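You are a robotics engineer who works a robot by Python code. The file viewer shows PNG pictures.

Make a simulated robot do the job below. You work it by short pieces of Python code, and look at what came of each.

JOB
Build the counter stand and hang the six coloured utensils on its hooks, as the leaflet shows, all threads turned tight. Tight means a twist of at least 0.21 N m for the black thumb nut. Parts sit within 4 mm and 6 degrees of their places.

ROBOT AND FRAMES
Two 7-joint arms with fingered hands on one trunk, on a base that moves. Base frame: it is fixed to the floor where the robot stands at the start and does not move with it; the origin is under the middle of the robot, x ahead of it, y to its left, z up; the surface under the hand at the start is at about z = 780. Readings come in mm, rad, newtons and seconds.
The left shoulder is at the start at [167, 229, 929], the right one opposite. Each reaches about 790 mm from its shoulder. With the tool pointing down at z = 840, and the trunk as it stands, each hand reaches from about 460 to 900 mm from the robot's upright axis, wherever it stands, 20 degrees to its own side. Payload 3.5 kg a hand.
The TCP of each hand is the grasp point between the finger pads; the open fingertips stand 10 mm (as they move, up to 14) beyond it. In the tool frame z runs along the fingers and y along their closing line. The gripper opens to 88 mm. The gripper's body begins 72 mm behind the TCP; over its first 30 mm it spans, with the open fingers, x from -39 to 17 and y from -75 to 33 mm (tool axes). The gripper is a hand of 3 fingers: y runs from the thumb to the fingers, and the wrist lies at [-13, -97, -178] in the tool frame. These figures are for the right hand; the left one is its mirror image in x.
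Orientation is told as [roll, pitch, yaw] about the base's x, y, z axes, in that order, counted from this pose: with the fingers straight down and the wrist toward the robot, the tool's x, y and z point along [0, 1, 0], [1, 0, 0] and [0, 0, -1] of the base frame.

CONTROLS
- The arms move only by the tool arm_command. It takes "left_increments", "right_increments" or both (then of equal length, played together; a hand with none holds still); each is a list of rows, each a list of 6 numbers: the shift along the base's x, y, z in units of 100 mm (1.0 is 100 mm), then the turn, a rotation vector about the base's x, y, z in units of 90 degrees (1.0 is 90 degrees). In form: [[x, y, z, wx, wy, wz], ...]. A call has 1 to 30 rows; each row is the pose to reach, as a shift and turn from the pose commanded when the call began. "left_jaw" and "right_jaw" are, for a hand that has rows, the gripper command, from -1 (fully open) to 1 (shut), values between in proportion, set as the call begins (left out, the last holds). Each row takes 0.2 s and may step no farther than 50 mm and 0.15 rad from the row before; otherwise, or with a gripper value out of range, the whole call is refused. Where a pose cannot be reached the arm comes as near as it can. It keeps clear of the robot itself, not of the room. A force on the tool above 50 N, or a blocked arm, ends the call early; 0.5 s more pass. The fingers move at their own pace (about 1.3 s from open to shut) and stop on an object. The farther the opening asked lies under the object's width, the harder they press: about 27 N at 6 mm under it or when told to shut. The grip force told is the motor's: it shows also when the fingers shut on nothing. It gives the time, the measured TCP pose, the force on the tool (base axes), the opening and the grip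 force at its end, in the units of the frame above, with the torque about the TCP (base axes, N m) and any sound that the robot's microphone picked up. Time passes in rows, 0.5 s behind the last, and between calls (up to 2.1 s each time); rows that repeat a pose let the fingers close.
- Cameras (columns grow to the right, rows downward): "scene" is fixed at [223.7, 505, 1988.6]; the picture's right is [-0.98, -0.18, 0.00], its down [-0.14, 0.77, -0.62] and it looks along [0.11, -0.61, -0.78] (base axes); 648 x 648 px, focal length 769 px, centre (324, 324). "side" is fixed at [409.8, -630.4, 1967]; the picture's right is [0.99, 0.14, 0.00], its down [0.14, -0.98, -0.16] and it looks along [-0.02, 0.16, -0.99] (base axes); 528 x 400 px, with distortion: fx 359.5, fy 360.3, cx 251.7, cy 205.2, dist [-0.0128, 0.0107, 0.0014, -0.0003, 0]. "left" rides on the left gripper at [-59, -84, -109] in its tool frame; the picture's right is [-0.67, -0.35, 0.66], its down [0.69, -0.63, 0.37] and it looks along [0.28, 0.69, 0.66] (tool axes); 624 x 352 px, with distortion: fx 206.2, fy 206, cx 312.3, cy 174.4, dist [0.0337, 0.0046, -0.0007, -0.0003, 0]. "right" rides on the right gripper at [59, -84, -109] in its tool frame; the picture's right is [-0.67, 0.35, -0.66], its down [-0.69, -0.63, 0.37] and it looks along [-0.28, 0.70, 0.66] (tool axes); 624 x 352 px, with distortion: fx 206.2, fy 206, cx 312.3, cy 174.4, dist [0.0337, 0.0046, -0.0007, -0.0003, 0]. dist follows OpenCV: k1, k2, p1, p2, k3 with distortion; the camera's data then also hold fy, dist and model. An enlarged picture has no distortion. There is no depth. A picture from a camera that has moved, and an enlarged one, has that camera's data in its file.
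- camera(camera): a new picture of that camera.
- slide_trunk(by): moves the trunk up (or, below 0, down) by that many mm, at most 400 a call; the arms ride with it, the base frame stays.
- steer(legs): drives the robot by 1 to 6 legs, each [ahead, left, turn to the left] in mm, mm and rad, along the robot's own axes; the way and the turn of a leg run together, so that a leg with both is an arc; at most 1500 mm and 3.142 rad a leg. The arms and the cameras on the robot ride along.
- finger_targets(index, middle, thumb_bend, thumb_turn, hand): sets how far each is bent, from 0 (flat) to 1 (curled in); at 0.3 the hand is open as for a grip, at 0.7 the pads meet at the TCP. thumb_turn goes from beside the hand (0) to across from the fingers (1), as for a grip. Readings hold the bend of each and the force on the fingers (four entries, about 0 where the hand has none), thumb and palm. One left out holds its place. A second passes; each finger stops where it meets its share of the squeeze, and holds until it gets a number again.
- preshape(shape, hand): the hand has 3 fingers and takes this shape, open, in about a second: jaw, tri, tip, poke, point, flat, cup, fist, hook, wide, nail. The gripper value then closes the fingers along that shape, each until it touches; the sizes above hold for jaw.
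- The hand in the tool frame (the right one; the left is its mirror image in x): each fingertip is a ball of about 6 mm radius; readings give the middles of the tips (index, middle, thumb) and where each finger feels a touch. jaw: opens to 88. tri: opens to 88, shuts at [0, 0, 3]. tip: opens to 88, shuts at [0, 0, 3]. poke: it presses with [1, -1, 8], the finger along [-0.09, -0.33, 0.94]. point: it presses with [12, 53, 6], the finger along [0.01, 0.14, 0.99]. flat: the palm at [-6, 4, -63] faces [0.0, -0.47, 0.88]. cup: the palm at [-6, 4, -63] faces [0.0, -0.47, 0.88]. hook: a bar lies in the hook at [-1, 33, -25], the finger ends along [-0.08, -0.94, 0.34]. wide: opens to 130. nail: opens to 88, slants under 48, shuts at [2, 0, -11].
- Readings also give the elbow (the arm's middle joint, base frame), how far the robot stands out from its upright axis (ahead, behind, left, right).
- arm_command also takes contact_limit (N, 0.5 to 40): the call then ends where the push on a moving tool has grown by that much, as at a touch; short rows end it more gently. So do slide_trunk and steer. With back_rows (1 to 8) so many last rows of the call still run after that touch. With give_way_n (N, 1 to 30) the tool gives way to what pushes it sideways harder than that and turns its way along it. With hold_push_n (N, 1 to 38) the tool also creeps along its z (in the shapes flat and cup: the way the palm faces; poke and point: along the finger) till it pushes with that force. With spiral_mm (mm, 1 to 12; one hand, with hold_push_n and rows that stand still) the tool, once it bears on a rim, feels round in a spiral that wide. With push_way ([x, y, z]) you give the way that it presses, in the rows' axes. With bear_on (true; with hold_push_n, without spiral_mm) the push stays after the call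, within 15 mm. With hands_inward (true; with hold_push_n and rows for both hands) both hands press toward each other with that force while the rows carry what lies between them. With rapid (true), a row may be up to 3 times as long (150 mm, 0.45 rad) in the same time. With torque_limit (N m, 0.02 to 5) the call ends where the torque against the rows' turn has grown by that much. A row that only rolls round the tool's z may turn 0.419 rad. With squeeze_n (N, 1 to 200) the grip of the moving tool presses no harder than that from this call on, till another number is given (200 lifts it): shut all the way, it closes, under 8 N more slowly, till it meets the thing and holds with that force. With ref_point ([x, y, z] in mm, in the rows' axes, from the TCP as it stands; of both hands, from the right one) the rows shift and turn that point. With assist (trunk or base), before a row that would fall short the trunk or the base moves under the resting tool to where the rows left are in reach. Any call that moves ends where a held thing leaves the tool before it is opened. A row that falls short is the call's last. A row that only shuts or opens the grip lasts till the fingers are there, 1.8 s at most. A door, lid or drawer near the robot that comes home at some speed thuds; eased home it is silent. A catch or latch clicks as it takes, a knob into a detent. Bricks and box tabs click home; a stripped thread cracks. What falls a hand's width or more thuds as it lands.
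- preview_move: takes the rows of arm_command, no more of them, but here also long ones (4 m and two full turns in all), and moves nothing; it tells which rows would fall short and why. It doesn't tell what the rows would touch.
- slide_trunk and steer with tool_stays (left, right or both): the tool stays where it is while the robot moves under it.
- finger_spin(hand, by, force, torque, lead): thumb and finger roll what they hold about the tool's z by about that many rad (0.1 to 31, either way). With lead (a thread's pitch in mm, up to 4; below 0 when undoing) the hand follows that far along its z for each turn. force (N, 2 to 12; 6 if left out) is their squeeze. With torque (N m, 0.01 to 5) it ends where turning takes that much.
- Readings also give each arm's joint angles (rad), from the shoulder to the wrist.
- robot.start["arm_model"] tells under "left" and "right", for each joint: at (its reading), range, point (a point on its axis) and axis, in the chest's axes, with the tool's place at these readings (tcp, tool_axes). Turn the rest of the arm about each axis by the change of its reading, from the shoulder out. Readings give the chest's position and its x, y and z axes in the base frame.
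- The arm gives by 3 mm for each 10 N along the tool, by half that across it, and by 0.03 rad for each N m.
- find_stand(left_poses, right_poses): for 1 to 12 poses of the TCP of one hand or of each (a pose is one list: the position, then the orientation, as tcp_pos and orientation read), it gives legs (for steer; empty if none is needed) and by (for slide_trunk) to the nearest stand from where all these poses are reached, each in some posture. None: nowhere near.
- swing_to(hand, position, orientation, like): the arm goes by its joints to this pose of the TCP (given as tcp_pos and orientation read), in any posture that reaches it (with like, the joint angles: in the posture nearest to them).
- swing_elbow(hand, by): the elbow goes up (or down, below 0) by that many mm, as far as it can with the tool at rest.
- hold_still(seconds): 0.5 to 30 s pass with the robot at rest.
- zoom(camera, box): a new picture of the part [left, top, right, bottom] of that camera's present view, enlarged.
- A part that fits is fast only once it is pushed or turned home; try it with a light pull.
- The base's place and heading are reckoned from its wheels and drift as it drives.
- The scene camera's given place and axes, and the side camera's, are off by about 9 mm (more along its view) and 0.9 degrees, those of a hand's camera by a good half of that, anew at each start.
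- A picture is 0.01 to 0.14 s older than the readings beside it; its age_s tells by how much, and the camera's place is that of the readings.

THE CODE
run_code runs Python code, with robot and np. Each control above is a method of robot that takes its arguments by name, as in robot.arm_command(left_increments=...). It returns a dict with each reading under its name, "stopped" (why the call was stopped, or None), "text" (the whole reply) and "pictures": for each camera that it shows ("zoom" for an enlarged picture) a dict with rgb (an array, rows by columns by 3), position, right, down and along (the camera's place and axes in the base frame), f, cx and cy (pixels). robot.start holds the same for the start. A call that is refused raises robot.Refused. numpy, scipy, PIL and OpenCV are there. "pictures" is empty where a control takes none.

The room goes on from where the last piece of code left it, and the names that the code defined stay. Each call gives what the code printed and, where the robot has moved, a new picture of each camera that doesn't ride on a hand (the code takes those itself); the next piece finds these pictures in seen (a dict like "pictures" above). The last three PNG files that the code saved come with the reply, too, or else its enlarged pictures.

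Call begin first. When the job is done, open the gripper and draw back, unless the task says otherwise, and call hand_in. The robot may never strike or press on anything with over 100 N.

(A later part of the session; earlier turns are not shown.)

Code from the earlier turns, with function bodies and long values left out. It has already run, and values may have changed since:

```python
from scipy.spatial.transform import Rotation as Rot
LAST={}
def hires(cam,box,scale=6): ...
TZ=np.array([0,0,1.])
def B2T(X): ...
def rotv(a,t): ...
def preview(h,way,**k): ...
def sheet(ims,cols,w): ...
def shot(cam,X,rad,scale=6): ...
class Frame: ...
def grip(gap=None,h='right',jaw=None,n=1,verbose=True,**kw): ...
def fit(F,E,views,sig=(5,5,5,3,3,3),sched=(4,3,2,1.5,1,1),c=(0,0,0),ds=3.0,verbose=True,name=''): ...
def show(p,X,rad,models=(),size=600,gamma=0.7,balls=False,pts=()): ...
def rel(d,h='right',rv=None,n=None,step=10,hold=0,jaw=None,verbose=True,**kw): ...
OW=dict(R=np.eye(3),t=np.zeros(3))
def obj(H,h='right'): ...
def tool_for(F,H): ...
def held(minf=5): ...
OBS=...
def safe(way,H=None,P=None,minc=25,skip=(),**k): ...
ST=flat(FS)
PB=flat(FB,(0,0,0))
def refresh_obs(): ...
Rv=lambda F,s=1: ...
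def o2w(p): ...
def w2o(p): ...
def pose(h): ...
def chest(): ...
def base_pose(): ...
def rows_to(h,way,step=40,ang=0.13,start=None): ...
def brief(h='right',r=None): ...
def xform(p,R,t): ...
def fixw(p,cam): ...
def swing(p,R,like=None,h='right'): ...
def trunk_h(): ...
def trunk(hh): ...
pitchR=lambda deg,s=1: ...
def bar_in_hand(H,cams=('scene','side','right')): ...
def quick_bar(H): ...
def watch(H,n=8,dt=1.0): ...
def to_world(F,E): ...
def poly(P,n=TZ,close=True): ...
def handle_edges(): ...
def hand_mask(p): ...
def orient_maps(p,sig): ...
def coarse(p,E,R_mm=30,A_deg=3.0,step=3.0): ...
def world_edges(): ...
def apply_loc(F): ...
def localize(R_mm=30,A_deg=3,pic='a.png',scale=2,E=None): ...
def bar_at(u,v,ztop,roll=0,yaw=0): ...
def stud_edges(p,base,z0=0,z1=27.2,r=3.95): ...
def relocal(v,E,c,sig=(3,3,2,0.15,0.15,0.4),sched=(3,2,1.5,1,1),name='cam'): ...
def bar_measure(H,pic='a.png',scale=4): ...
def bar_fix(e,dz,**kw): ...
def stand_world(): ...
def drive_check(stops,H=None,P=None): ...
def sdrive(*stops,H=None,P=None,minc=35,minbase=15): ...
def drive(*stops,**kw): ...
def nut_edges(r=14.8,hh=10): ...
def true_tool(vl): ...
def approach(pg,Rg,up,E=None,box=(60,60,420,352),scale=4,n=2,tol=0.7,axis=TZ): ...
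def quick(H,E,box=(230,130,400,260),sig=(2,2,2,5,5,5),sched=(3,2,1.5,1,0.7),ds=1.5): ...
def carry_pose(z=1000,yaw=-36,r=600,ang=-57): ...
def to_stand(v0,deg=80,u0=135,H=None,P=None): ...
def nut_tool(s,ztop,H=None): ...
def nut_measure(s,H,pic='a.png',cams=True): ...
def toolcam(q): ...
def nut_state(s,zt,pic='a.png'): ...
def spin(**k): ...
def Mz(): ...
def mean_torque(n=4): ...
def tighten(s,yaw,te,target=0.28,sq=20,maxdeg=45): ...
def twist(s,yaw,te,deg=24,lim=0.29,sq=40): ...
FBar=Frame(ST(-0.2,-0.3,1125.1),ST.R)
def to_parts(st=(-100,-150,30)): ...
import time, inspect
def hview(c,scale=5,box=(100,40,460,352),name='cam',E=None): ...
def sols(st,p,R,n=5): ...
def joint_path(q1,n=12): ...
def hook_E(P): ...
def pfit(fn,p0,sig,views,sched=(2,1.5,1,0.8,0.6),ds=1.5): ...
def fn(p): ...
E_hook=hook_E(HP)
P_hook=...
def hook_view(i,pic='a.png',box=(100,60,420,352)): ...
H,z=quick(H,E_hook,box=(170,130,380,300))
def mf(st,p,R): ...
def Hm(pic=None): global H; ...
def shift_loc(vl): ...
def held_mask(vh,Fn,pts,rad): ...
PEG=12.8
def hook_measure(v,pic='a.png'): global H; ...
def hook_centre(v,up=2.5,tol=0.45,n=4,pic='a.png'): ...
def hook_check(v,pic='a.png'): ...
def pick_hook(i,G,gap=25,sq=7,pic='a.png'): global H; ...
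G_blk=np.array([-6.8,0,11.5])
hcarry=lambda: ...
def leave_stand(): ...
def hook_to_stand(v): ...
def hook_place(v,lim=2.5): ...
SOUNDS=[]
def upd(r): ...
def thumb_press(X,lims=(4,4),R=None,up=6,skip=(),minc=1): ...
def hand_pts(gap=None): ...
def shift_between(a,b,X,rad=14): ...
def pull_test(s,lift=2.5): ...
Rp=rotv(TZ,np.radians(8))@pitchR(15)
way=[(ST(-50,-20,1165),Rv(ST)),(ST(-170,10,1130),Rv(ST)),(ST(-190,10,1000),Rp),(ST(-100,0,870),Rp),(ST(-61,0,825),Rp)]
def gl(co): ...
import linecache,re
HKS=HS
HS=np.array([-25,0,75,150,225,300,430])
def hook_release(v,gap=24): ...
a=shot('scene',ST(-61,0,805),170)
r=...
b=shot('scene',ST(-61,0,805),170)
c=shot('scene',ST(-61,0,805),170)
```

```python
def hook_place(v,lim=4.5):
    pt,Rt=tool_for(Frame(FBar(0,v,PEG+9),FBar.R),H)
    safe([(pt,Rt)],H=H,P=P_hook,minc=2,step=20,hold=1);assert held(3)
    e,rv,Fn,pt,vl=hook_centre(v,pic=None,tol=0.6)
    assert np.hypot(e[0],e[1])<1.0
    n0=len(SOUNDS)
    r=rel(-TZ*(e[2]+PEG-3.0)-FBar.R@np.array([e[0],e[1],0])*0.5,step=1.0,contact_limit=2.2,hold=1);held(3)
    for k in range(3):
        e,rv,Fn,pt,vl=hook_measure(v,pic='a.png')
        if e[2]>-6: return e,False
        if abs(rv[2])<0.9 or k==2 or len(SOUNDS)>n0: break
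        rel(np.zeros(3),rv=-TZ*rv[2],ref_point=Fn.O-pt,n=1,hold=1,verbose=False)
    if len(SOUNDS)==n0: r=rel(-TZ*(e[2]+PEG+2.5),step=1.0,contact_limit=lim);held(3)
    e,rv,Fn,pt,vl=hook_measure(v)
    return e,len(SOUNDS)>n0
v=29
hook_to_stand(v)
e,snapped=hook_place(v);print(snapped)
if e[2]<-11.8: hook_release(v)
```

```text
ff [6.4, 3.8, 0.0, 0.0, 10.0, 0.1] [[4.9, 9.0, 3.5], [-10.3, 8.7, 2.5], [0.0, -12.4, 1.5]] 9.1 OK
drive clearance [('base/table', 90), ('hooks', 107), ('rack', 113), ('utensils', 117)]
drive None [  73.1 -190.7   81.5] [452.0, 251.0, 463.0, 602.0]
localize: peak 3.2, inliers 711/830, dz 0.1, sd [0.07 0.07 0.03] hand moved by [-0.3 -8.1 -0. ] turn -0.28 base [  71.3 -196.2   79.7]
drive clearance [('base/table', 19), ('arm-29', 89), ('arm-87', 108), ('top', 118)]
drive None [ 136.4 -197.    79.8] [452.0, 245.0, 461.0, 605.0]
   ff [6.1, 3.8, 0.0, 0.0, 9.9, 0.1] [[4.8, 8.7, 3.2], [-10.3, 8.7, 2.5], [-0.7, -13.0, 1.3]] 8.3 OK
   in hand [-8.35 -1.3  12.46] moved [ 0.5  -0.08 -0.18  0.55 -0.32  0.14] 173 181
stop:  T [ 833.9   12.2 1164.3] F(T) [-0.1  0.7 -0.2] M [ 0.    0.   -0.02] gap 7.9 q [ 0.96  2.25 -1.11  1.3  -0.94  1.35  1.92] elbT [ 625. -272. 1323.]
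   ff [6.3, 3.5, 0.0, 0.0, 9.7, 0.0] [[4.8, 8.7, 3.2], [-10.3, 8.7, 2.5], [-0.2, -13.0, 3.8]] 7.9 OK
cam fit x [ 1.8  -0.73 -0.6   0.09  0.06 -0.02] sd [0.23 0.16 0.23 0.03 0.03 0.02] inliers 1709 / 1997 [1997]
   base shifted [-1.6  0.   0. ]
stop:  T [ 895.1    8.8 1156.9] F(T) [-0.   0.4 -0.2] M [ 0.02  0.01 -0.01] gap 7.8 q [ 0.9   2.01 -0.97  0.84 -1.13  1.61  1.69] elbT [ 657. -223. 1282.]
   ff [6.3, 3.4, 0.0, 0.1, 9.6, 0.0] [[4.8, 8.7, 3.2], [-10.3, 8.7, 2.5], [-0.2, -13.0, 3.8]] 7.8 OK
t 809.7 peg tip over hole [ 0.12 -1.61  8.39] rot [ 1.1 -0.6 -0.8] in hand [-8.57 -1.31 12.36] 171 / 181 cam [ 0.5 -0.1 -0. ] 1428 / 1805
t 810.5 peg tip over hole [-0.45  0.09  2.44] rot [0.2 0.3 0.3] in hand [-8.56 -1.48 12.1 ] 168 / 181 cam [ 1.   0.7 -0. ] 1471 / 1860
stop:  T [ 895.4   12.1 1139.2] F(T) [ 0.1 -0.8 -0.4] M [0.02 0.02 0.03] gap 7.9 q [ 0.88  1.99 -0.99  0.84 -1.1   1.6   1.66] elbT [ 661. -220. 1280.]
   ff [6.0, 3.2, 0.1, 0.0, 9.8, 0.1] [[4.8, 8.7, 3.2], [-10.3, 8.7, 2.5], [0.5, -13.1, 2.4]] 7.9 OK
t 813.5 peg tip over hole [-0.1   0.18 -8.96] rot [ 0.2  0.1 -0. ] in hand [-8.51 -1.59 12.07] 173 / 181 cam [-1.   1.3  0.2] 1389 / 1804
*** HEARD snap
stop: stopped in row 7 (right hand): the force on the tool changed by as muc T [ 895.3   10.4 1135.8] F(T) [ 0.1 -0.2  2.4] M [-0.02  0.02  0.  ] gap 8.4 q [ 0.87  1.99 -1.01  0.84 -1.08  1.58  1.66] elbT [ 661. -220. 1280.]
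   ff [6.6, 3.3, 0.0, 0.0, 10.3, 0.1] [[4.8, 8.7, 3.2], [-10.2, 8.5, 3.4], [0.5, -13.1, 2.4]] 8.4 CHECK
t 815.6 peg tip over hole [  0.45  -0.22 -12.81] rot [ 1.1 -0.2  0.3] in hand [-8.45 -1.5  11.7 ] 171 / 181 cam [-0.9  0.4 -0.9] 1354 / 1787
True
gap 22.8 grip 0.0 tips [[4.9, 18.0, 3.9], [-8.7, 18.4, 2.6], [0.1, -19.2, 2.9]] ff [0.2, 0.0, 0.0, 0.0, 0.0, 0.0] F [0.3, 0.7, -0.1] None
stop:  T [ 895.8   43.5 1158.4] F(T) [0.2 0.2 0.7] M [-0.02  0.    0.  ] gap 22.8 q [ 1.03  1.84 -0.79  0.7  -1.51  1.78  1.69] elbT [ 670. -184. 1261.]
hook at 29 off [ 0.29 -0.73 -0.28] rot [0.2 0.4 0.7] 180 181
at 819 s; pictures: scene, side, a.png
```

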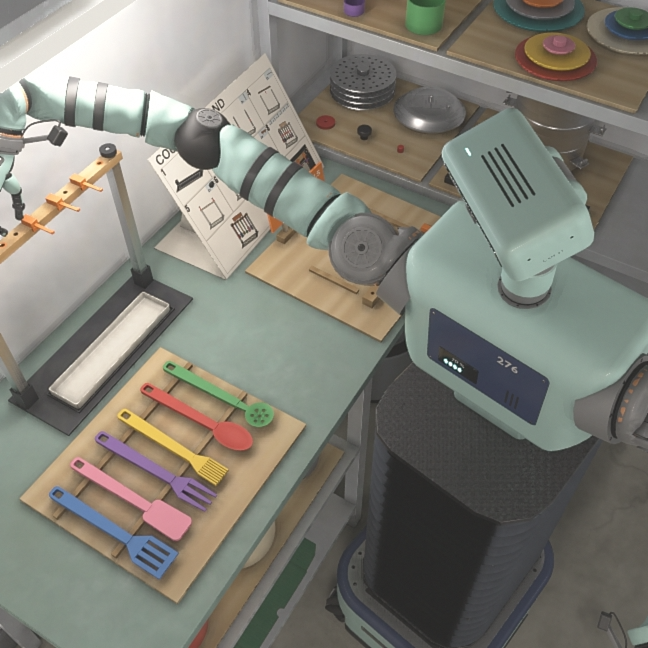

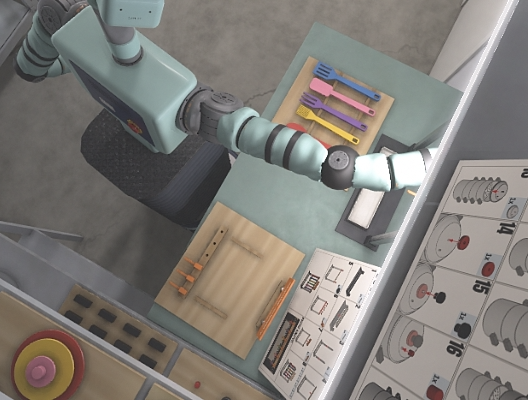

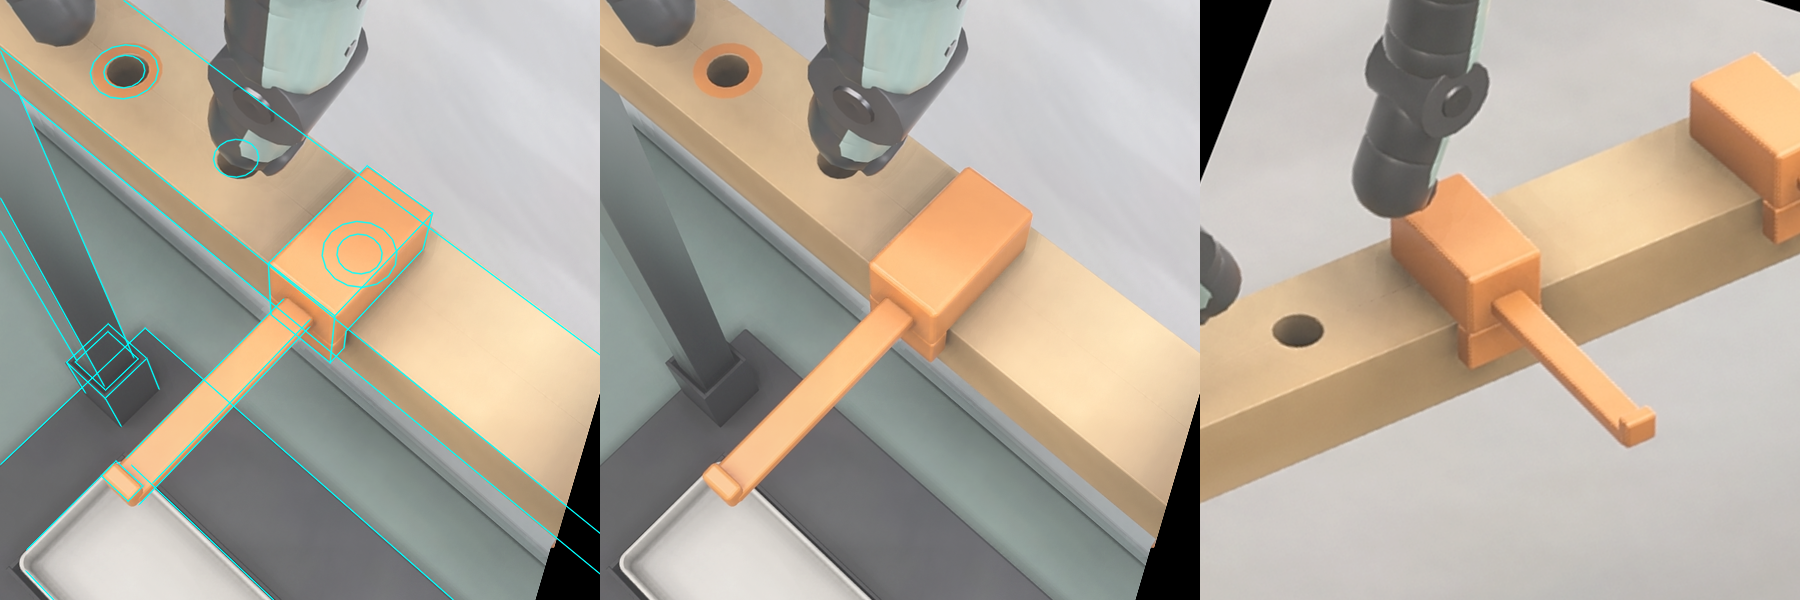

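```python
FBar=Frame(FBar(0.2,-0.4,0),FBar.R)
v=-29;Fh=HKS[v];t=np.array(LAST['right_fingertips'][2]);Rg=Rv(ST)
pg=Fh(-46,-3-6.5-2.5,5)-Rg@t
safe([(FBar(-46,20,35),Rg),(pg+TZ*22,Rg)],minc=3,verbose=False)
d,vl=approach(pg,Rg,16,box=(100,60,420,352),n=2,tol=0.7)
r=rel(d-TZ*16,step=3,contact_limit=2,hold=1);assert not r['stopped']
f0=np.array(upd(robot.hold_still(seconds=0.6))['right_mean force']);p0_=pose('right')[0]
for k in range(4):
    r=rel(ST.v*(2.5 if k==0 else 1.2),n=2,hold=1,verbose=False)
    f1=np.array(upd(robot.hold_still(seconds=0.6))['right_mean force']);df=B2T(OW['R']@(f1-f0))
    print('moved',B2T(pose('right')[0]-p0_).round(1),'force',df.round(1),LAST['right_finger forces'])
    Fn=hook_check(v,pic='a.png');yw=Rot.from_matrix(FBar.R.T@Fn.R).as_rotvec(degrees=True)[2]
    if df[1]<-2.0 or yw<0.8: break
rel(-ST.v*4,n=2,verbose=False);rel(TZ*26,step=8,hold=1)
safe([(FBar(-7,v+32,35),Rg)],minc=3,hold=1);HKS[v]=hook_check(v,pic='b.png')
```

```text
goto err T [ 0.5 -0.2  0.8] rot [ 0.12 -0.17 -0.28] F [0.4, -0.4, 0.4] q [ 0.92  2.29 -1.29  1.19 -0.74  1.41  1.6 ] None
  approach err T [ 1.29 -0.11  0.29] rot [ 0.15 -0.14 -0.27] 1938 2254 [0.18 0.14 0.2 ]
  approach err T [ 0.02 -0.14 -0.39] rot [ 0.14 -0.15 -0.31] 1915 2248 [0.18 0.14 0.2 ]
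stop:  T [ 861.   -45.6 1132. ] F(T) [-0.4 -0.2  0. ] M [ 0.04  0.04 -0.02] gap 22.8 q [ 0.94  2.29 -1.34  1.23 -0.71  1.35  1.6 ] elbT [ 620. -282. 1322.]
moved [-0.5  2.6  0.2] force [ 0.1  0.1 -0. ] [0.0, 0.1, 0.1, 0.0, 0.0, 0.0]
hook at -29 off [-0.    0.05  0.93] rot [-0.  -0.1  1.2] 27 28
moved [-1.6  3.7 -0.5] force [ 0.5 -0.6 -0.1] [0.0, 0.1, 0.0, 0.0, 0.8, 0.0]
hook at -29 off [-0.02  0.09  0.88] rot [-0.   0.   1.3] 29 30
moved [-0.7  5.  -1.2] force [ 0.4 -1.9 -0.1] [0.0, 0.0, 0.1, 0.1, 1.8, 0.0]
hook at -29 off [-0.08  0.2   0.99] rot [-0.1 -0.1  2.2] 28 29
moved [-2.6  5.1 -0.1] force [ 0.6 -2.3 -0.2] [0.0, 0.1, 0.0, 0.0, 2.3, 0.1]
hook at -29 off [-0.09  0.18  0.63] rot [-0.2 -0.4  3.2] 30 30
stop:  T [ 860.9  -44.1 1157.4] F(T) [0.3 0.1 0.1] M [ 0.02 -0.03  0.01] gap 23.6 q [ 0.9   2.29 -1.25  1.17 -0.76  1.44  1.61] elbT [ 619. -275. 1331.]
stop:  T [ 897.5  -16.8 1157.5] F(T) [ 0.8  0.5 -0.5] M [0.03 0.02 0.01] gap 23.6 q [ 0.81  2.08 -1.03  0.84 -0.96  1.62  1.55] elbT [ 651. -231. 1290.]
hook at -29 off [ 0.11 -0.07  0.15] rot [0.  0.1 3.5] 172 175
at 834 s; pictures: scene, side, a.png, b.png
```

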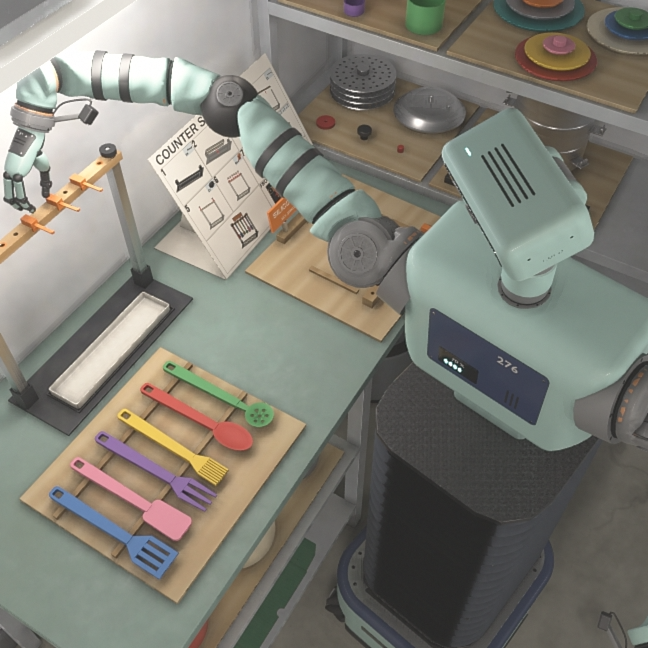

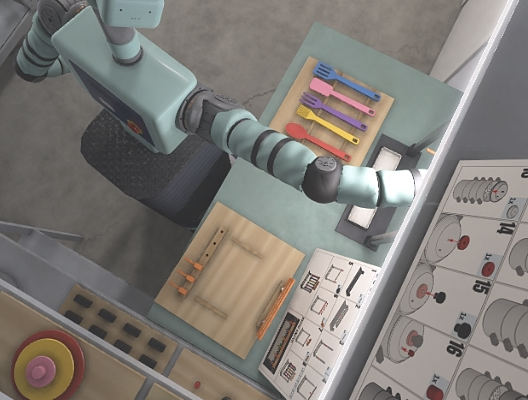

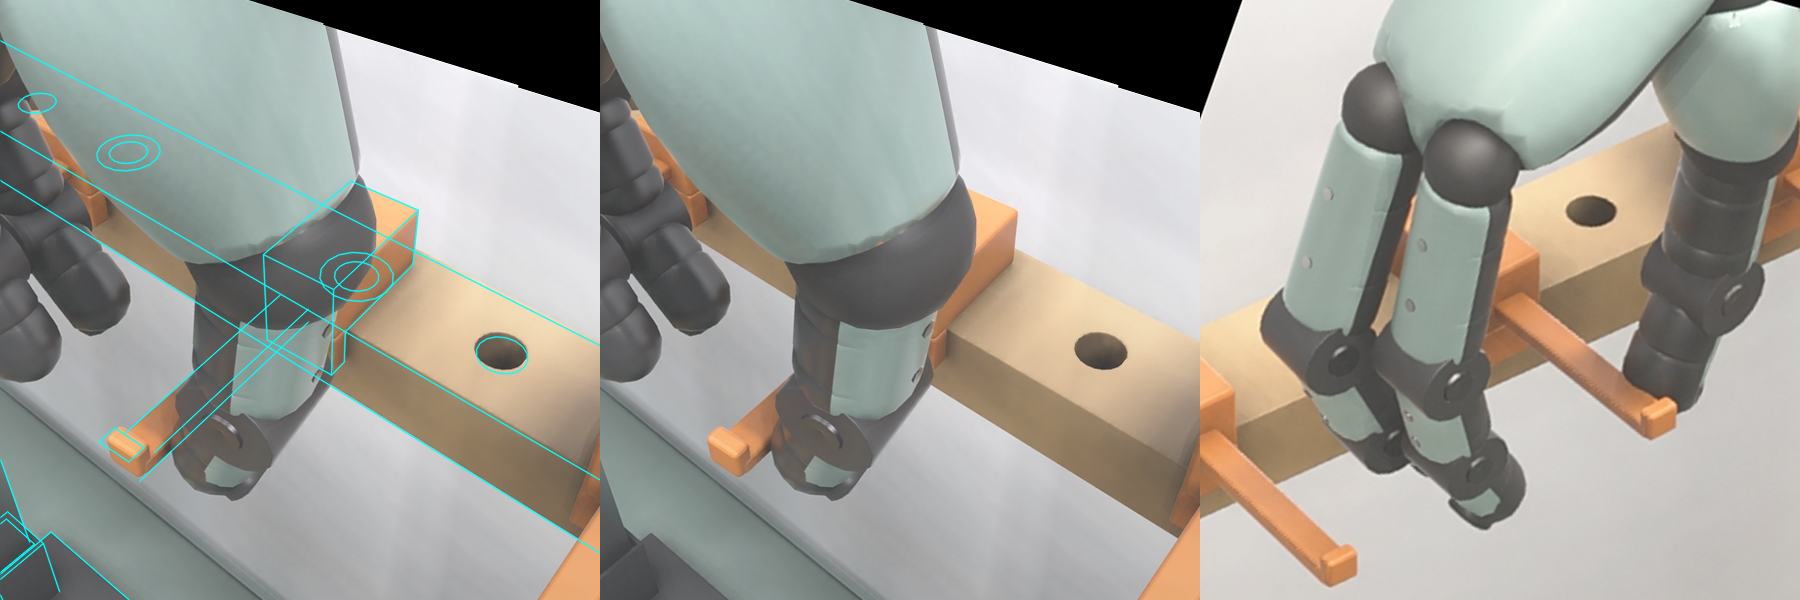

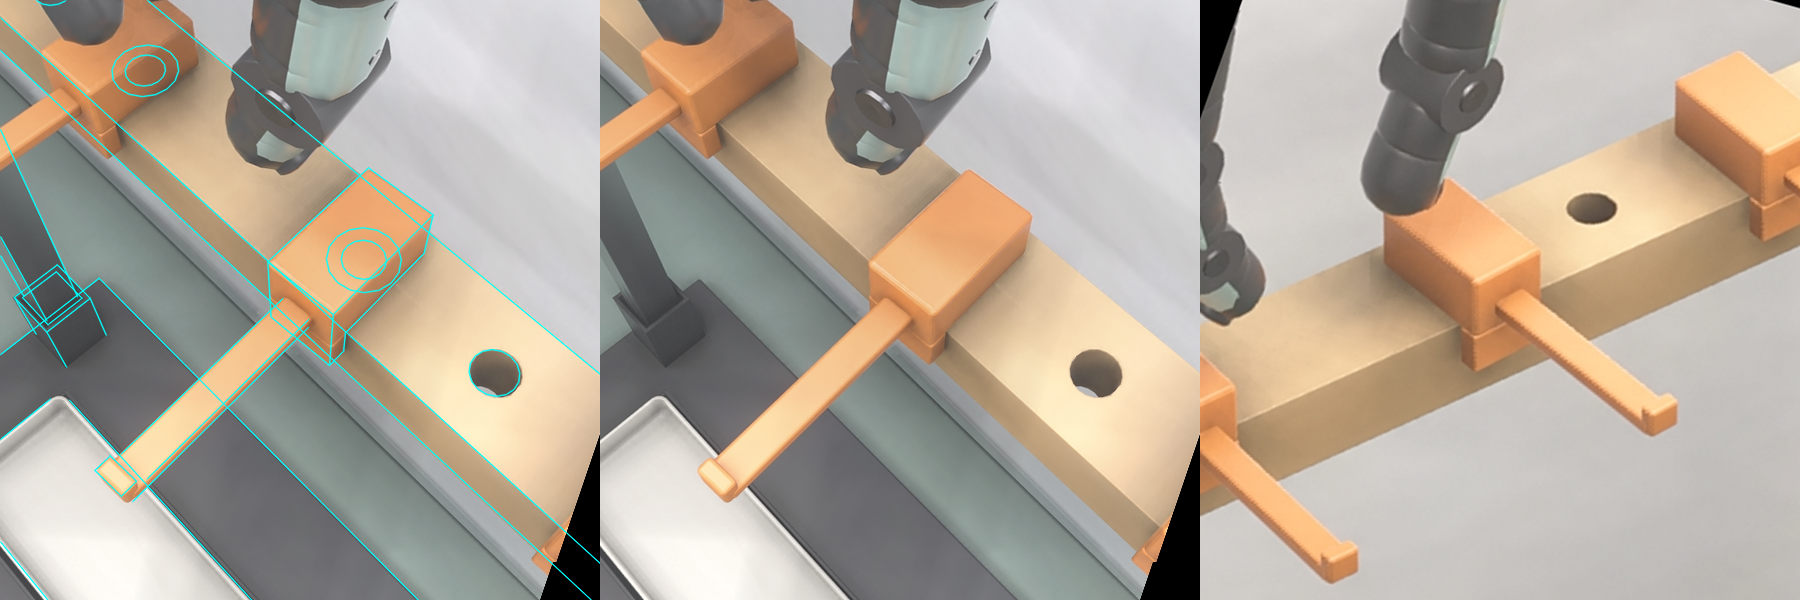

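```python
leave_stand();to_parts()
pick_hook(3,G_blk,sq=10)
```

```text
drive clearance [('base/table', 23), ('arm29', 80), ('arm-29', 98), ('rack', 113)]
drive None [-101.1 -152.8   28.9] [462.0, 257.0, 463.0, 600.0]
localize: peak 1.7, inliers 1848/2251, dz -0.2, sd [0.08 0.05 0.01] hand moved by [4.  0.9 0. ] turn 0.08 base [ -97.4 -152.8   30.6]
goto err T [ 0.2 -0.8 -0.9] rot [-0.03 -0.36  0.12] F [-0.7, -0.4, -0.3] q [ 0.58  1.78 -1.45  1.24 -0.39  1.2   0.62] None
  approach err T [ 0.66 -0.14 -0.79] rot [ 0.01 -0.27  0.06] 1212 1474 [0.1  0.1  0.16]
  approach err T [ 0.58 -0.14 -0.56] rot [-0.02 -0.28  0.03] 1181 1468 [0.11 0.09 0.17]
   base shifted [0.3 0.7 0. ]
stop:  T [ 458.3 -525.9  823.9] F(T) [ 0.  -0.4 -0.2] M [0.02 0.02 0.02] gap 25.1 q [ 0.56  1.74 -1.45  1.21 -0.37  1.18  0.61] elbT [ 260. -565. 1198.]
hook moved [ 0.31 -0.02 -0.01 -0.01 -0.    0.06] 104 109 tool in hook [-7.45  0.71 13.1 ] tips [[-12.4, 18.7, 9.2], [1.1, 19.4, 10.4], [-7.5, -19.3, 12.0]]
hook moved [ 0.24 -0.03 -0.   -0.01 -0.01  0.06] 116 121 tool in hook [-6.67  0.33 11.34] tips [[-11.6, 18.3, 7.4], [1.9, 19.0, 8.7], [-6.7, -19.7, 10.3]]
gap 9.3 grip 10.1 tips [[5.0, 7.8, 4.1], [-9.2, 10.6, 3.4], [0.0, -13.1, 1.8]] ff [7.4, 2.7, 0.0, 0.1, 9.3, 0.1] F [0.4, 1.2, -0.2] None
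hook moved [ 0.43 -0.42 -0.01  0.    0.01  0.14] 90 107 tool in hook [-7.41  0.89 11.53] tips [[-12.4, 8.7, 7.4], [1.8, 11.5, 8.2], [-7.4, -12.2, 9.7]]
   ff [7.4, 2.7, 0.0, 0.1, 9.3, 0.1] [[5.0, 7.8, 4.1], [-9.2, 10.6, 3.4], [0.0, -13.1, 1.8]] 9.3 OK
   ff [7.1, 2.5, 0.0, 0.0, 9.7, 0.0] [[5.0, 7.8, 4.1], [-9.2, 10.6, 3.4], [0.0, -13.1, 1.8]] 9.2 OK
   ff [7.2, 2.5, 0.1, 0.0, 9.7, 0.0] [[5.0, 7.8, 4.1], [-9.2, 10.6, 3.4], [0.0, -13.1, 1.8]] 9.2 OK
   in hand [-7.48 -1.36 11.58] moved [ 0.14 -0.47 -0.01  0.23 -0.14  1.27] 146 181
at 852 s; pictures: scene, side, a.png
```

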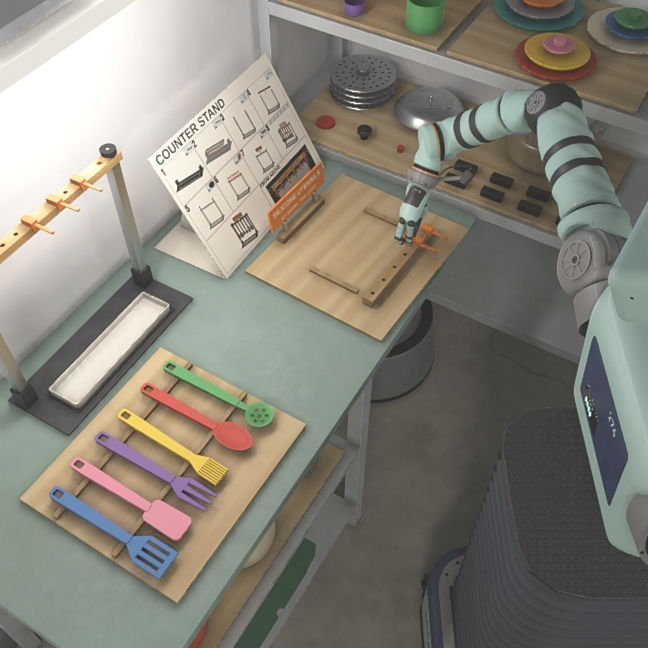

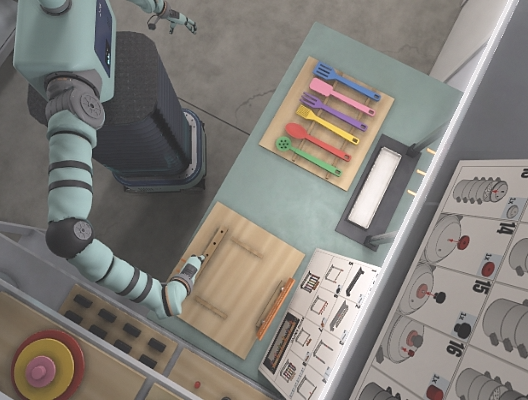

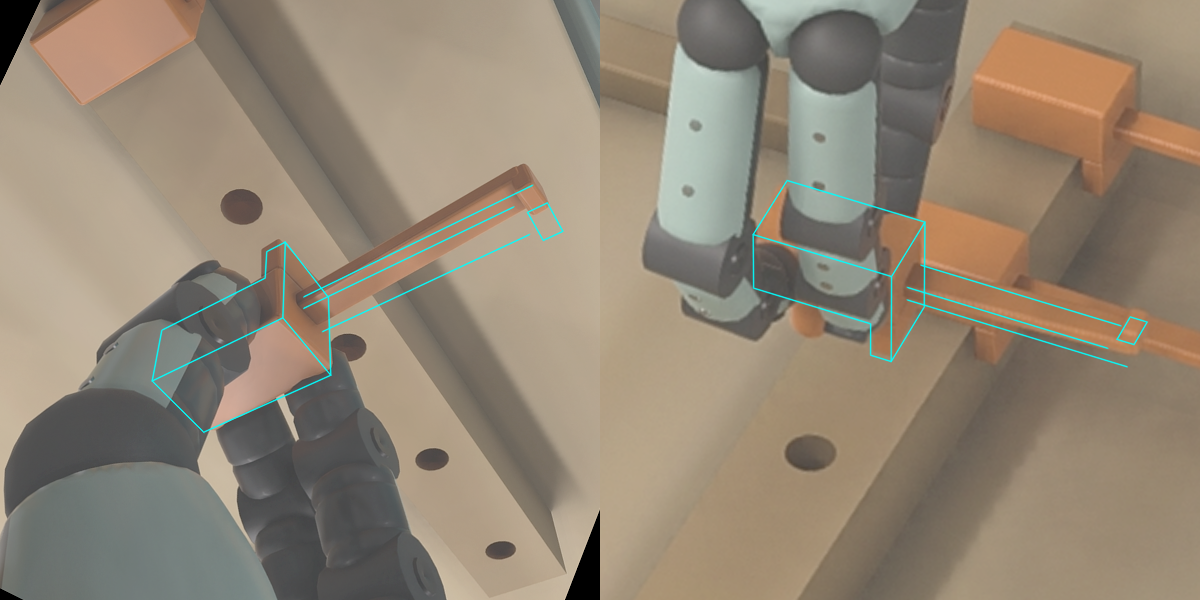

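```python
def mfit(F,E,views,sig,c=(-7,0,6),angs=(0,-3,3,-6,6),ax=2,ds=1.5,sched=(2.5,2,1.5,1,0.7)):
    fs=[]
    for a in angs:
        Rr=rotv(F.R[:,ax],np.radians(a));cw=F(*c);F0=Frame(cw+Rr@(F.O-cw),Rr@F.R)
        fs.append(fit(F0,E,views,sig=sig,sched=sched,ds=ds,c=c,verbose=False))
        if a==0 and fs[0].n>0.95*fs[0].ntot: break
    return max(fs,key=lambda f:getattr(f,'n',0))
def Hm(pic=None):
    global H
    z=toolcam(hires('right',[170,130,380,300],6));H0=H;H=mfit(H,E_hook,[z],(1.5,1.5,1.5,3,3,3))
    print('   in hand',H.O.round(2),'turned',Rot.from_matrix(H0.R.T@H.R).as_rotvec(degrees=True).round(1),H.n,H.ntot);return z
src=inspect.getsource(hook_measure).replace("H=fit(H,E_hook,[toolcam(vh)],sig=(1.5,1.5,1.5,3,3,3),sched=(3,2,1.5,1,0.7),ds=1.5,verbose=False)","H=mfit(H,E_hook,[toolcam(vh)],(1.5,1.5,1.5,3,3,3))")
exec(src)
z=Hm();z=Hm();Fh=obj(H)
sheet([show(z,H(-15,0,0),48,[(H,E_hook)]),show(shot('scene',Fh(-15,0,0),55),Fh(-15,0,0),48,[(Fh,E_hook)])],2,600).save('a.png')
print(Rot.from_matrix(PB.R.T@Fh.R).as_rotvec(degrees=True))
```

```text
in hand [-7.48 -0.95 12.09] turned [-0.8 -1.1  3.9] 176 181
   in hand [-7.6  -0.75 12.41] turned [-0.5 -0.   0.1] 175 181
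[-1.12 -1.34  5.35]
at 852 s; pictures: a.png
```

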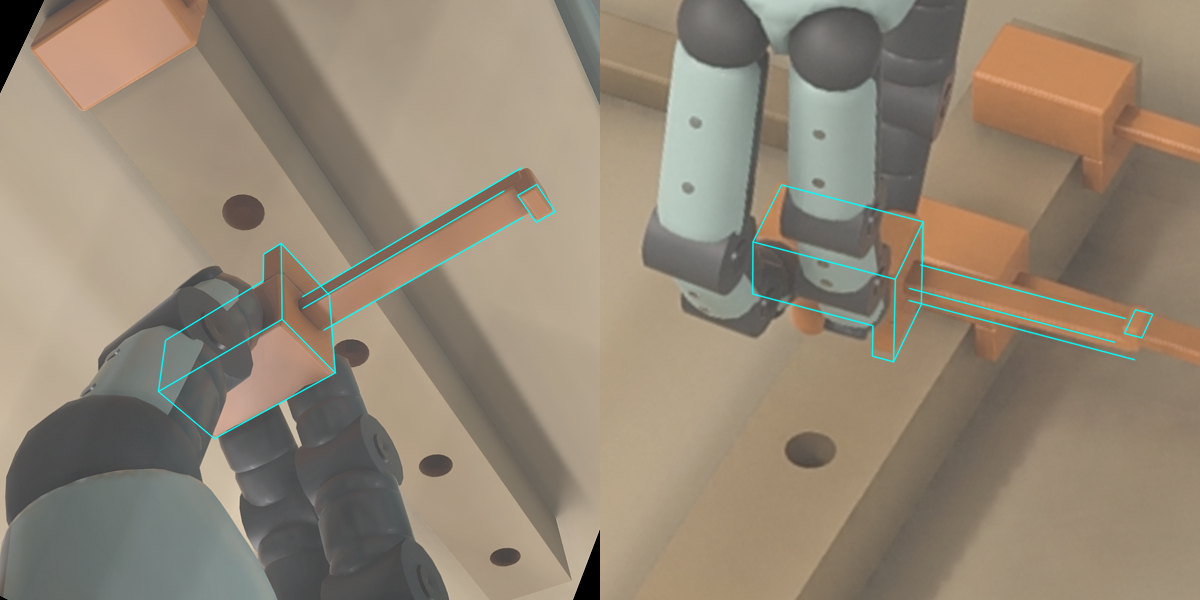

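```python
v=87
hook_to_stand(v)
e,snapped=hook_place(v);print(snapped)
if e[2]<-11.8: hook_release(v)
```

```text
ff [6.9, 3.2, 0.0, 0.1, 10.1, 0.0] [[5.0, 7.8, 4.1], [-10.1, 9.2, 2.3], [0.0, -13.1, 1.8]] 9.2 OK
drive clearance [('base/table', 90), ('hooks', 109), ('rack', 115), ('utensils', 117)]
drive None [  66.7 -136.7   81.6] [458.0, 255.0, 463.0, 600.0]
localize: peak 3.6, inliers 596/681, dz 0.8, sd [0.07 0.07 0.04] hand moved by [-2.  -5.5  0. ] turn 0.03 base [  64.9 -142.5   80.1]
drive clearance [('base/table', 20), ('arm29', 92), ('arm-29', 108), ('utensils', 116)]
drive None [ 144.  -144.2   79.9] [458.0, 253.0, 461.0, 603.0]
   ff [7.1, 2.4, 0.1, 0.0, 9.4, 0.0] [[5.0, 7.8, 4.1], [-9.4, 10.4, 3.4], [0.0, -13.1, 1.8]] 9.2 OK
   in hand [-7.85 -1.02 12.36] turned [-0.1 -1.1 -0.3] 168 181
stop:  T [ 833.5   70.7 1164.7] F(T) [-0.8  0.6  1. ] M [0.02 0.02 0.01] gap 9.2 q [ 0.77  2.3  -1.05  1.31 -0.74  1.27  1.91] elbT [ 621. -209. 1341.]
   ff [7.1, 2.3, 0.1, 0.0, 9.4, 0.0] [[5.0, 7.8, 4.1], [-9.4, 10.4, 3.4], [0.0, -13.1, 1.8]] 9.2 OK
cam fit x [ 2.1  -1.08  1.08  0.02 -0.02  0.06] sd [0.27 0.17 0.26 0.03 0.04 0.02] inliers 1405 / 1617 [1617]
   base shifted [-1.1 -1.   0. ]
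stop:  T [ 897.1   68.4 1158.4] F(T) [-0.3  0.3  0. ] M [-0.03  0.01  0.  ] gap 9.2 q [ 0.68  2.05 -0.87  0.86 -0.95  1.54  1.73] elbT [ 657. -169. 1293.]
   ff [8.1, 1.8, 0.0, 0.0, 9.9, 0.0] [[4.1, 8.2, 3.6], [-10.4, 10.1, 3.3], [0.0, -13.1, 1.8]] 9.2 OK
t 864.2 peg tip over hole [ 1.59 -0.13  8.21] rot [ 0.6 -1.7 -3.1] in hand [-8.4  -1.49 12.47] 169 / 181 cam [-0.6 -0.6  0.6] 1073 / 1351
t 865.1 peg tip over hole [-0.54 -1.02  3.24] rot [0.5 0.3 0.5] in hand [-8.44 -1.45 12.16] 168 / 181 cam [-1.4 -0.4 -0. ] 1249 / 1514
t 866.2 peg tip over hole [0.83 0.36 2.18] rot [0.4 0.4 4.3] in hand [-8.94 -1.12 12.08] 173 / 181 cam [ 1.3 -0.5  0.3] 1218 / 1490
t 867.1 peg tip over hole [-0.66  0.52  0.8 ] rot [0.1 0.3 0.3] in hand [-8.37 -0.8  12.64] 169 / 181 cam [-0.4 -0.5  0.2] 1074 / 1364
t 867.6 peg tip over hole [0.09 0.04 3.09] rot [0.  0.3 0.2] in hand [-8.44 -0.71 12.88] 169 / 181 cam [ 0.1 -1.6  0.4] 1073 / 1373
stop:  T [ 897.    67.3 1140.6] F(T) [-0.3  0.2 -0.2] M [0.04 0.01 0.01] gap 8.5 q [ 0.65  2.05 -0.91  0.89 -0.9   1.5   1.75] elbT [ 653. -165. 1290.]
   ff [7.6, 2.4, 0.0, 0.1, 9.5, 0.0] [[5.9, 8.0, 3.8], [-10.8, 10.9, 2.8], [-0.3, -12.9, 2.1]] 8.5 OK
t 870.5 peg tip over hole [  0.95   0.34 -10.24] rot [ 0.8 -0.3 -0.6] in hand [-8.28 -0.61 12.98] 167 / 181 cam [-0.7 -1.3  1.1] 1067 / 1361
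stop:  T [ 896.2   67.4 1136.2] F(T) [-0.5  0.3  1. ] M [ 0.    0.02 -0.02] gap 8.5 q [ 0.65  2.06 -0.93  0.91 -0.87  1.47  1.75] elbT [ 657. -168. 1293.]
   ff [7.6, 2.5, 0.0, 0.1, 9.7, 0.0] [[5.9, 8.0, 3.8], [-9.5, 9.9, 2.8], [-0.3, -12.9, 2.1]] 8.5 OK
t 872.1 peg tip over hole [  1.17   0.4  -14.4 ] rot [ 0.9 -1.8 -0.6] in hand [-8.49 -0.59 12.49] 172 / 181 cam [-1.1 -1.2  1.3] 1049 / 1342
False
gap 24.4 grip 0.1 tips [[4.9, 18.0, 2.8], [-9.3, 17.5, 3.5], [0.3, -19.2, 2.9]] ff [0.1, 0.1, 0.1, 0.0, 0.0, 0.0] F [-0.8, 0.1, 0.1] None
stop:  T [ 897.9   98.6 1159.7] F(T) [ 0.1 -0.4 -0.2] M [-0.01  0.01 -0.03] gap 24.4 q [ 0.73  1.9  -0.6   0.77 -1.36  1.68  1.83] elbT [ 670. -142. 1265.]
hook at 87 off [ 0.03 -0.29 -0.63] rot [0.1 0.2 0.7] 176 178
at 876 s; pictures: scene, side, a.png
```

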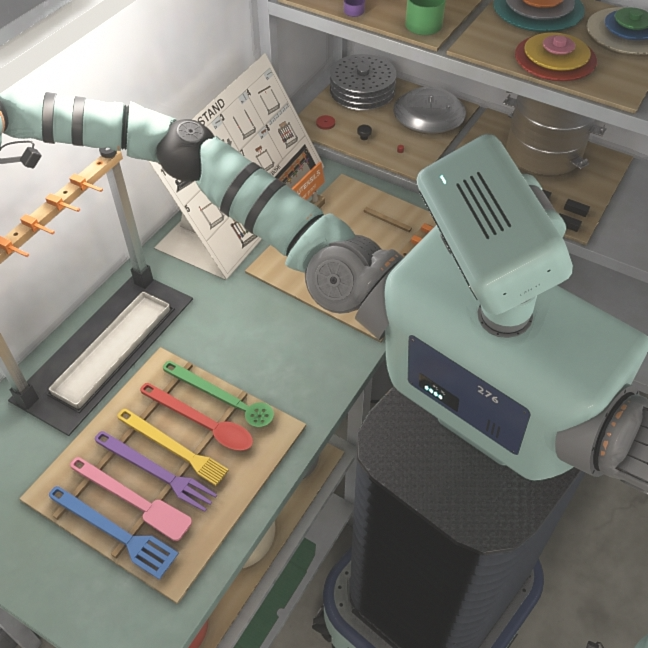

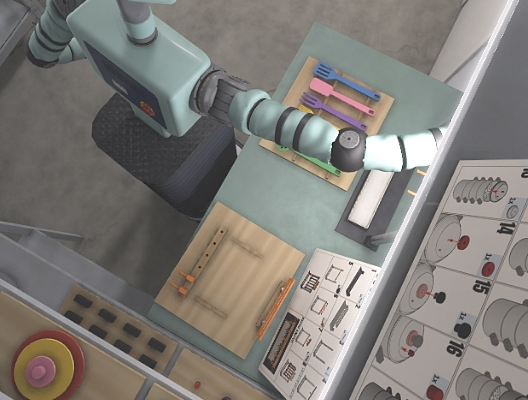

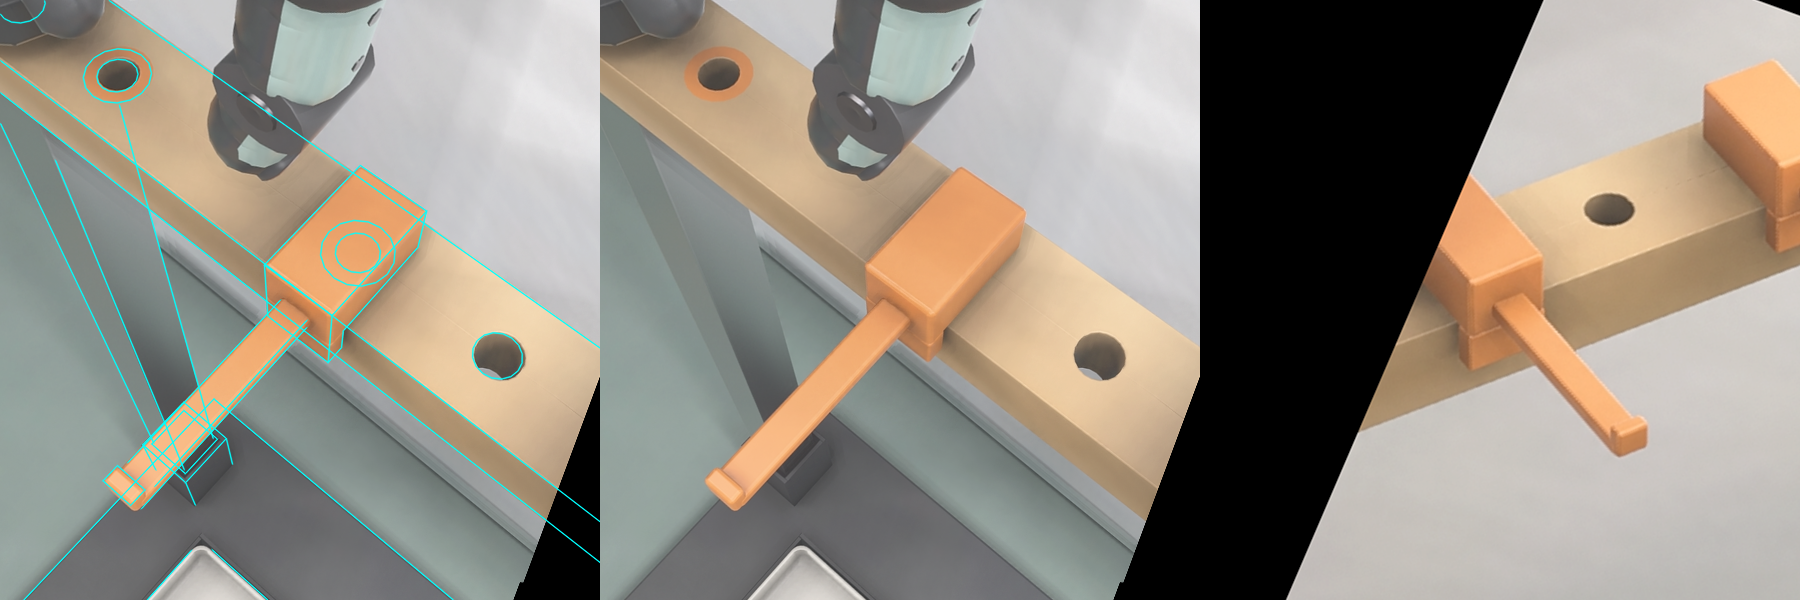

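```python
thumb_press(FBar(-2,87,12.3),lims=(4,5,6))
safe([(FBar(-7,119,35),Rv(ST))],minc=3,hold=1)
HKS[87]=hook_check(87);print(SOUNDS)
print(preview('right',[(FBar(-2,171.5,40),Rv(ST)),(FBar(-2,171.5,12),Rv(ST))]))
```

```text
goto err T [ 1.1 -0.7 -1.8] rot [-0.45  0.1  -0.05] F [0.5, -0.1, 0.3] q [ 0.68  1.91 -0.62  0.75 -1.29  1.69  1.66] None
  approach err T [ 0.51 -0.27 -1.98] rot [-0.46  0.08 -0.02] 1237 1472 [0.16 0.19 0.25]
*** HEARD snap
stop: stopped in row 9 (right hand): the force on the tool changed by as muc T [ 901.    85.3 1144.9] F(T) [ 0.1 -0.3  0.5] M [0.03 0.01 0.02] gap 25.2 q [ 0.65  1.92 -0.63  0.76 -1.24  1.66  1.67] elbT [ 669. -148. 1267.]
   mean force [ 0.1 -0.1  0.2] [0.1, 0.0, 0.0, 0.0, 0.5, 0.0] [0.2, -19.3, 2.1]
stop:  T [ 896.3  100.2 1158.8] F(T) [-0.4  1.2  1. ] M [ 0.01 -0.03 -0.02] gap 25.2 q [ 0.74  1.88 -0.57  0.76 -1.4   1.71  1.7 ] elbT [ 671. -141. 1261.]
hook at 87 off [ 0.15 -0.24  0.03] rot [0.1 0.3 0.8] 177 181
[(738.6, 'snap'), (815.6, 'snap'), (879.6, 'snap')]
every row is in reach
right fingertips at the last pose, as now bent (base frame): [[901.0, -107.0, 1132.0], [915.0, -111.0, 1132.0], [895.0, -144.0, 1133.0]]
at 882 s; pictures: scene, side, a.png
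```

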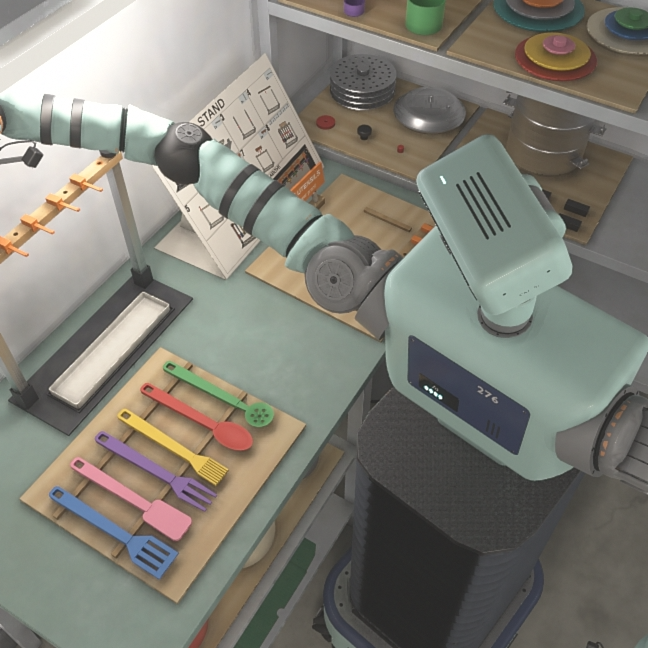

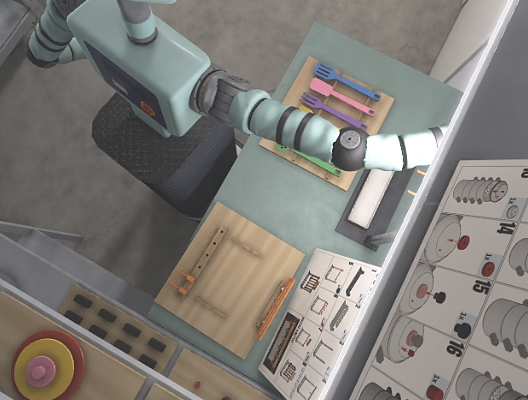

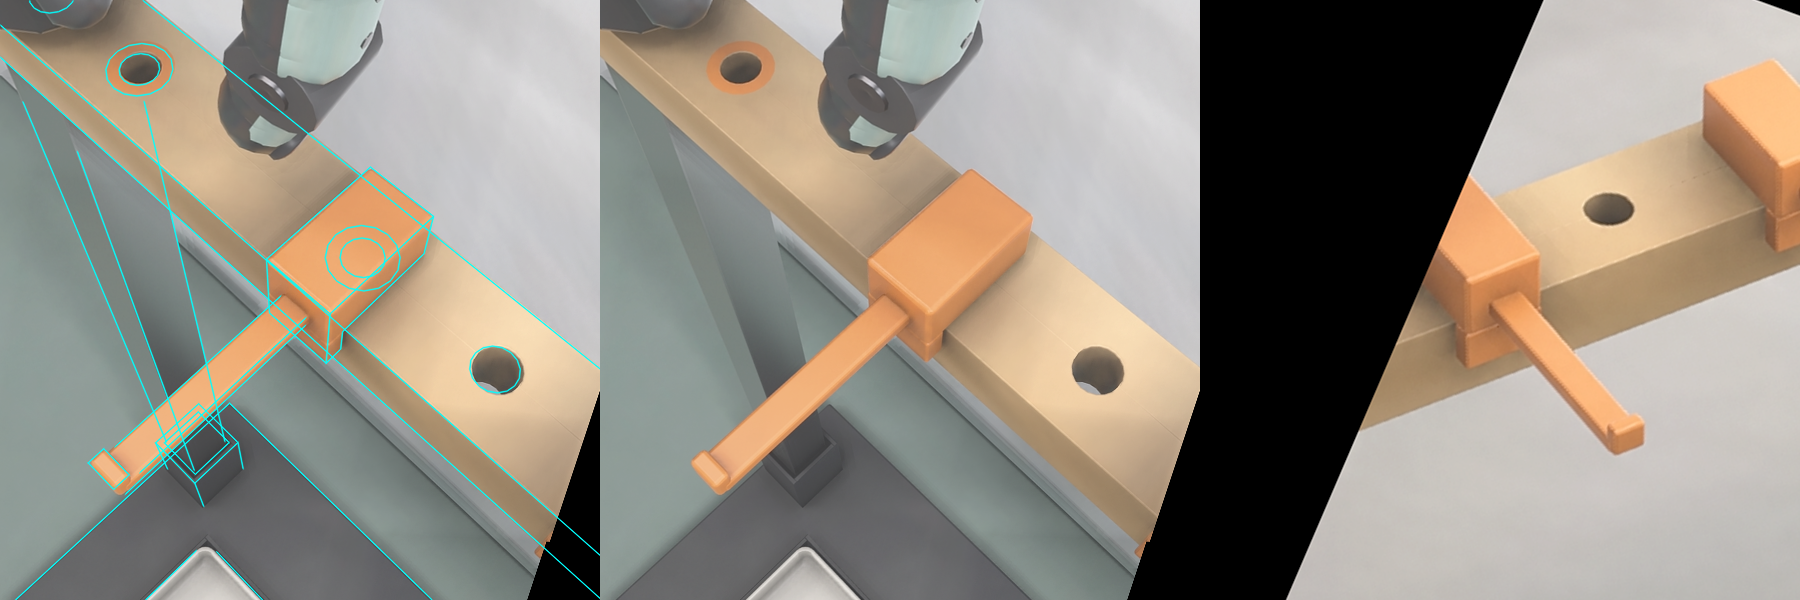

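```python
src=inspect.getsource(pull_test)
src=src.replace("z0=pose('right')[0][2]\n","z0=pose('right')[0][2];t0=shot('scene',FBar(0,58,0),40)\n").replace("        if abs(f1[2]","        print('   bar shift',shift_between(t0,shot('scene',FBar(0,58,0),40),FBar(0,58,0)))\n        if abs(f1[2]")
exec(src)
Rp=pitchR(6)
safe([(FBar(-7,150,42),Rp)],minc=3)
thumb_press(FBar(-0.2,171.5,15.1-1.2),lims=(14,),R=Rp)
pull_test(1)
```

```text
stop:  T [ 895.4  129.8 1165.3] F(T) [-0.1  0.7 -0.6] M [ 0.02 -0.02  0.03] gap 25.2 q [ 0.82  1.85 -0.54  0.84 -1.52  1.61  1.81] elbT [ 672. -132. 1261.]
goto err T [-0.1 -0.2 -1.7] rot [-0.38  0.12 -0.05] F [-0.2, 0.1, 1.3] q [ 1.09  1.66 -0.58  0.7  -1.84  1.7   1.78] None
  approach err T [-0.04  1.16 -1.6 ] rot [-0.36 -0.11  0.07] 645 746 [0.23 0.15 0.33]
  approach err T [-0.22  0.14  0.57] rot [-0.31 -0.07  0.09] 640 750 [0.23 0.15 0.33]
stop:  T [ 900.1  169.3 1148.4] F(T) [ 1.  -0.2  8.6] M [-0.19 -0.03  0.02] gap 24.2 q [ 1.05  1.67 -0.57  0.72 -1.81  1.68  1.79] elbT [ 678.  -87. 1234.]
   mean force [ 0.1 -0.1  8.7] [0.1, 0.1, 0.0, 0.0, 8.2, 0.0] [0.5, -17.9, 1.6]
goto err T [ 0.3 -0.6  0.6] rot [ 0.01  0.36 -0.34] F [-0.3, -0.3, 0.7] q [ 1.17  1.65 -0.63  0.56 -1.86  1.85  1.68] None
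  approach err T [-0.72  0.5  -0.26] rot [-0.05  0.36 -0.44] 838 977 [0.19 0.18 0.29]
  approach err T [ 0.13 -0.35  0.53] rot [ 0.01  0.4  -0.43] 846 984 [0.19 0.19 0.29]
stop:  T [ 900.8  150.8 1135.7] F(T) [-0.1  0.2 -0.4] M [0.01 0.03 0.  ] gap 42.2 q [ 1.05  1.66 -0.58  0.6  -1.77  1.78  1.7 ] elbT [ 681.  -86. 1231.]
gap 23.0 grip 11.3 tips [[5.1, 18.2, 2.2], [-8.5, 17.4, 2.3], [-0.3, -18.2, 2.3]] ff [6.7, 3.0, 0.0, 0.0, 9.6, 0.0] F [0.0, 0.8, -0.1] None
lifted 2.6 force [ 0.2 -0.5 -3.4] picture shifts (right, down) [[-0.09000000357627869, 0.0], [-0.0, 0.0], [-0.10999999940395355, 0.05000000074505806], [0.0, 0.0]]
   bar shift [-0.09 -0.6 ]
lifted 3.2 force [-0.1 -1.9 -4.7] picture shifts (right, down) [[-0.20999999344348907, -0.009999999776482582], [0.0, -0.0], [-0.2199999988079071, 0.07999999821186066], [-0.0, -0.009999999776482582]]
   bar shift [ 0.4  -1.62]
stop:  T [ 902.7  150.6 1135.5] F(T) [ 0.5 -0.5 -3.5] M [-0.   -0.02  0.02] gap 23.4 q [ 1.04  1.67 -0.58  0.61 -1.76  1.78  1.71] elbT [ 679.  -90. 1232.]
after [[0.05000000074505806, -0.0], [-0.009999999776482582, 0.0], [0.05000000074505806, 0.0], [0.0, -0.0]]
at 904 s; pictures: scene, side, a.png
```

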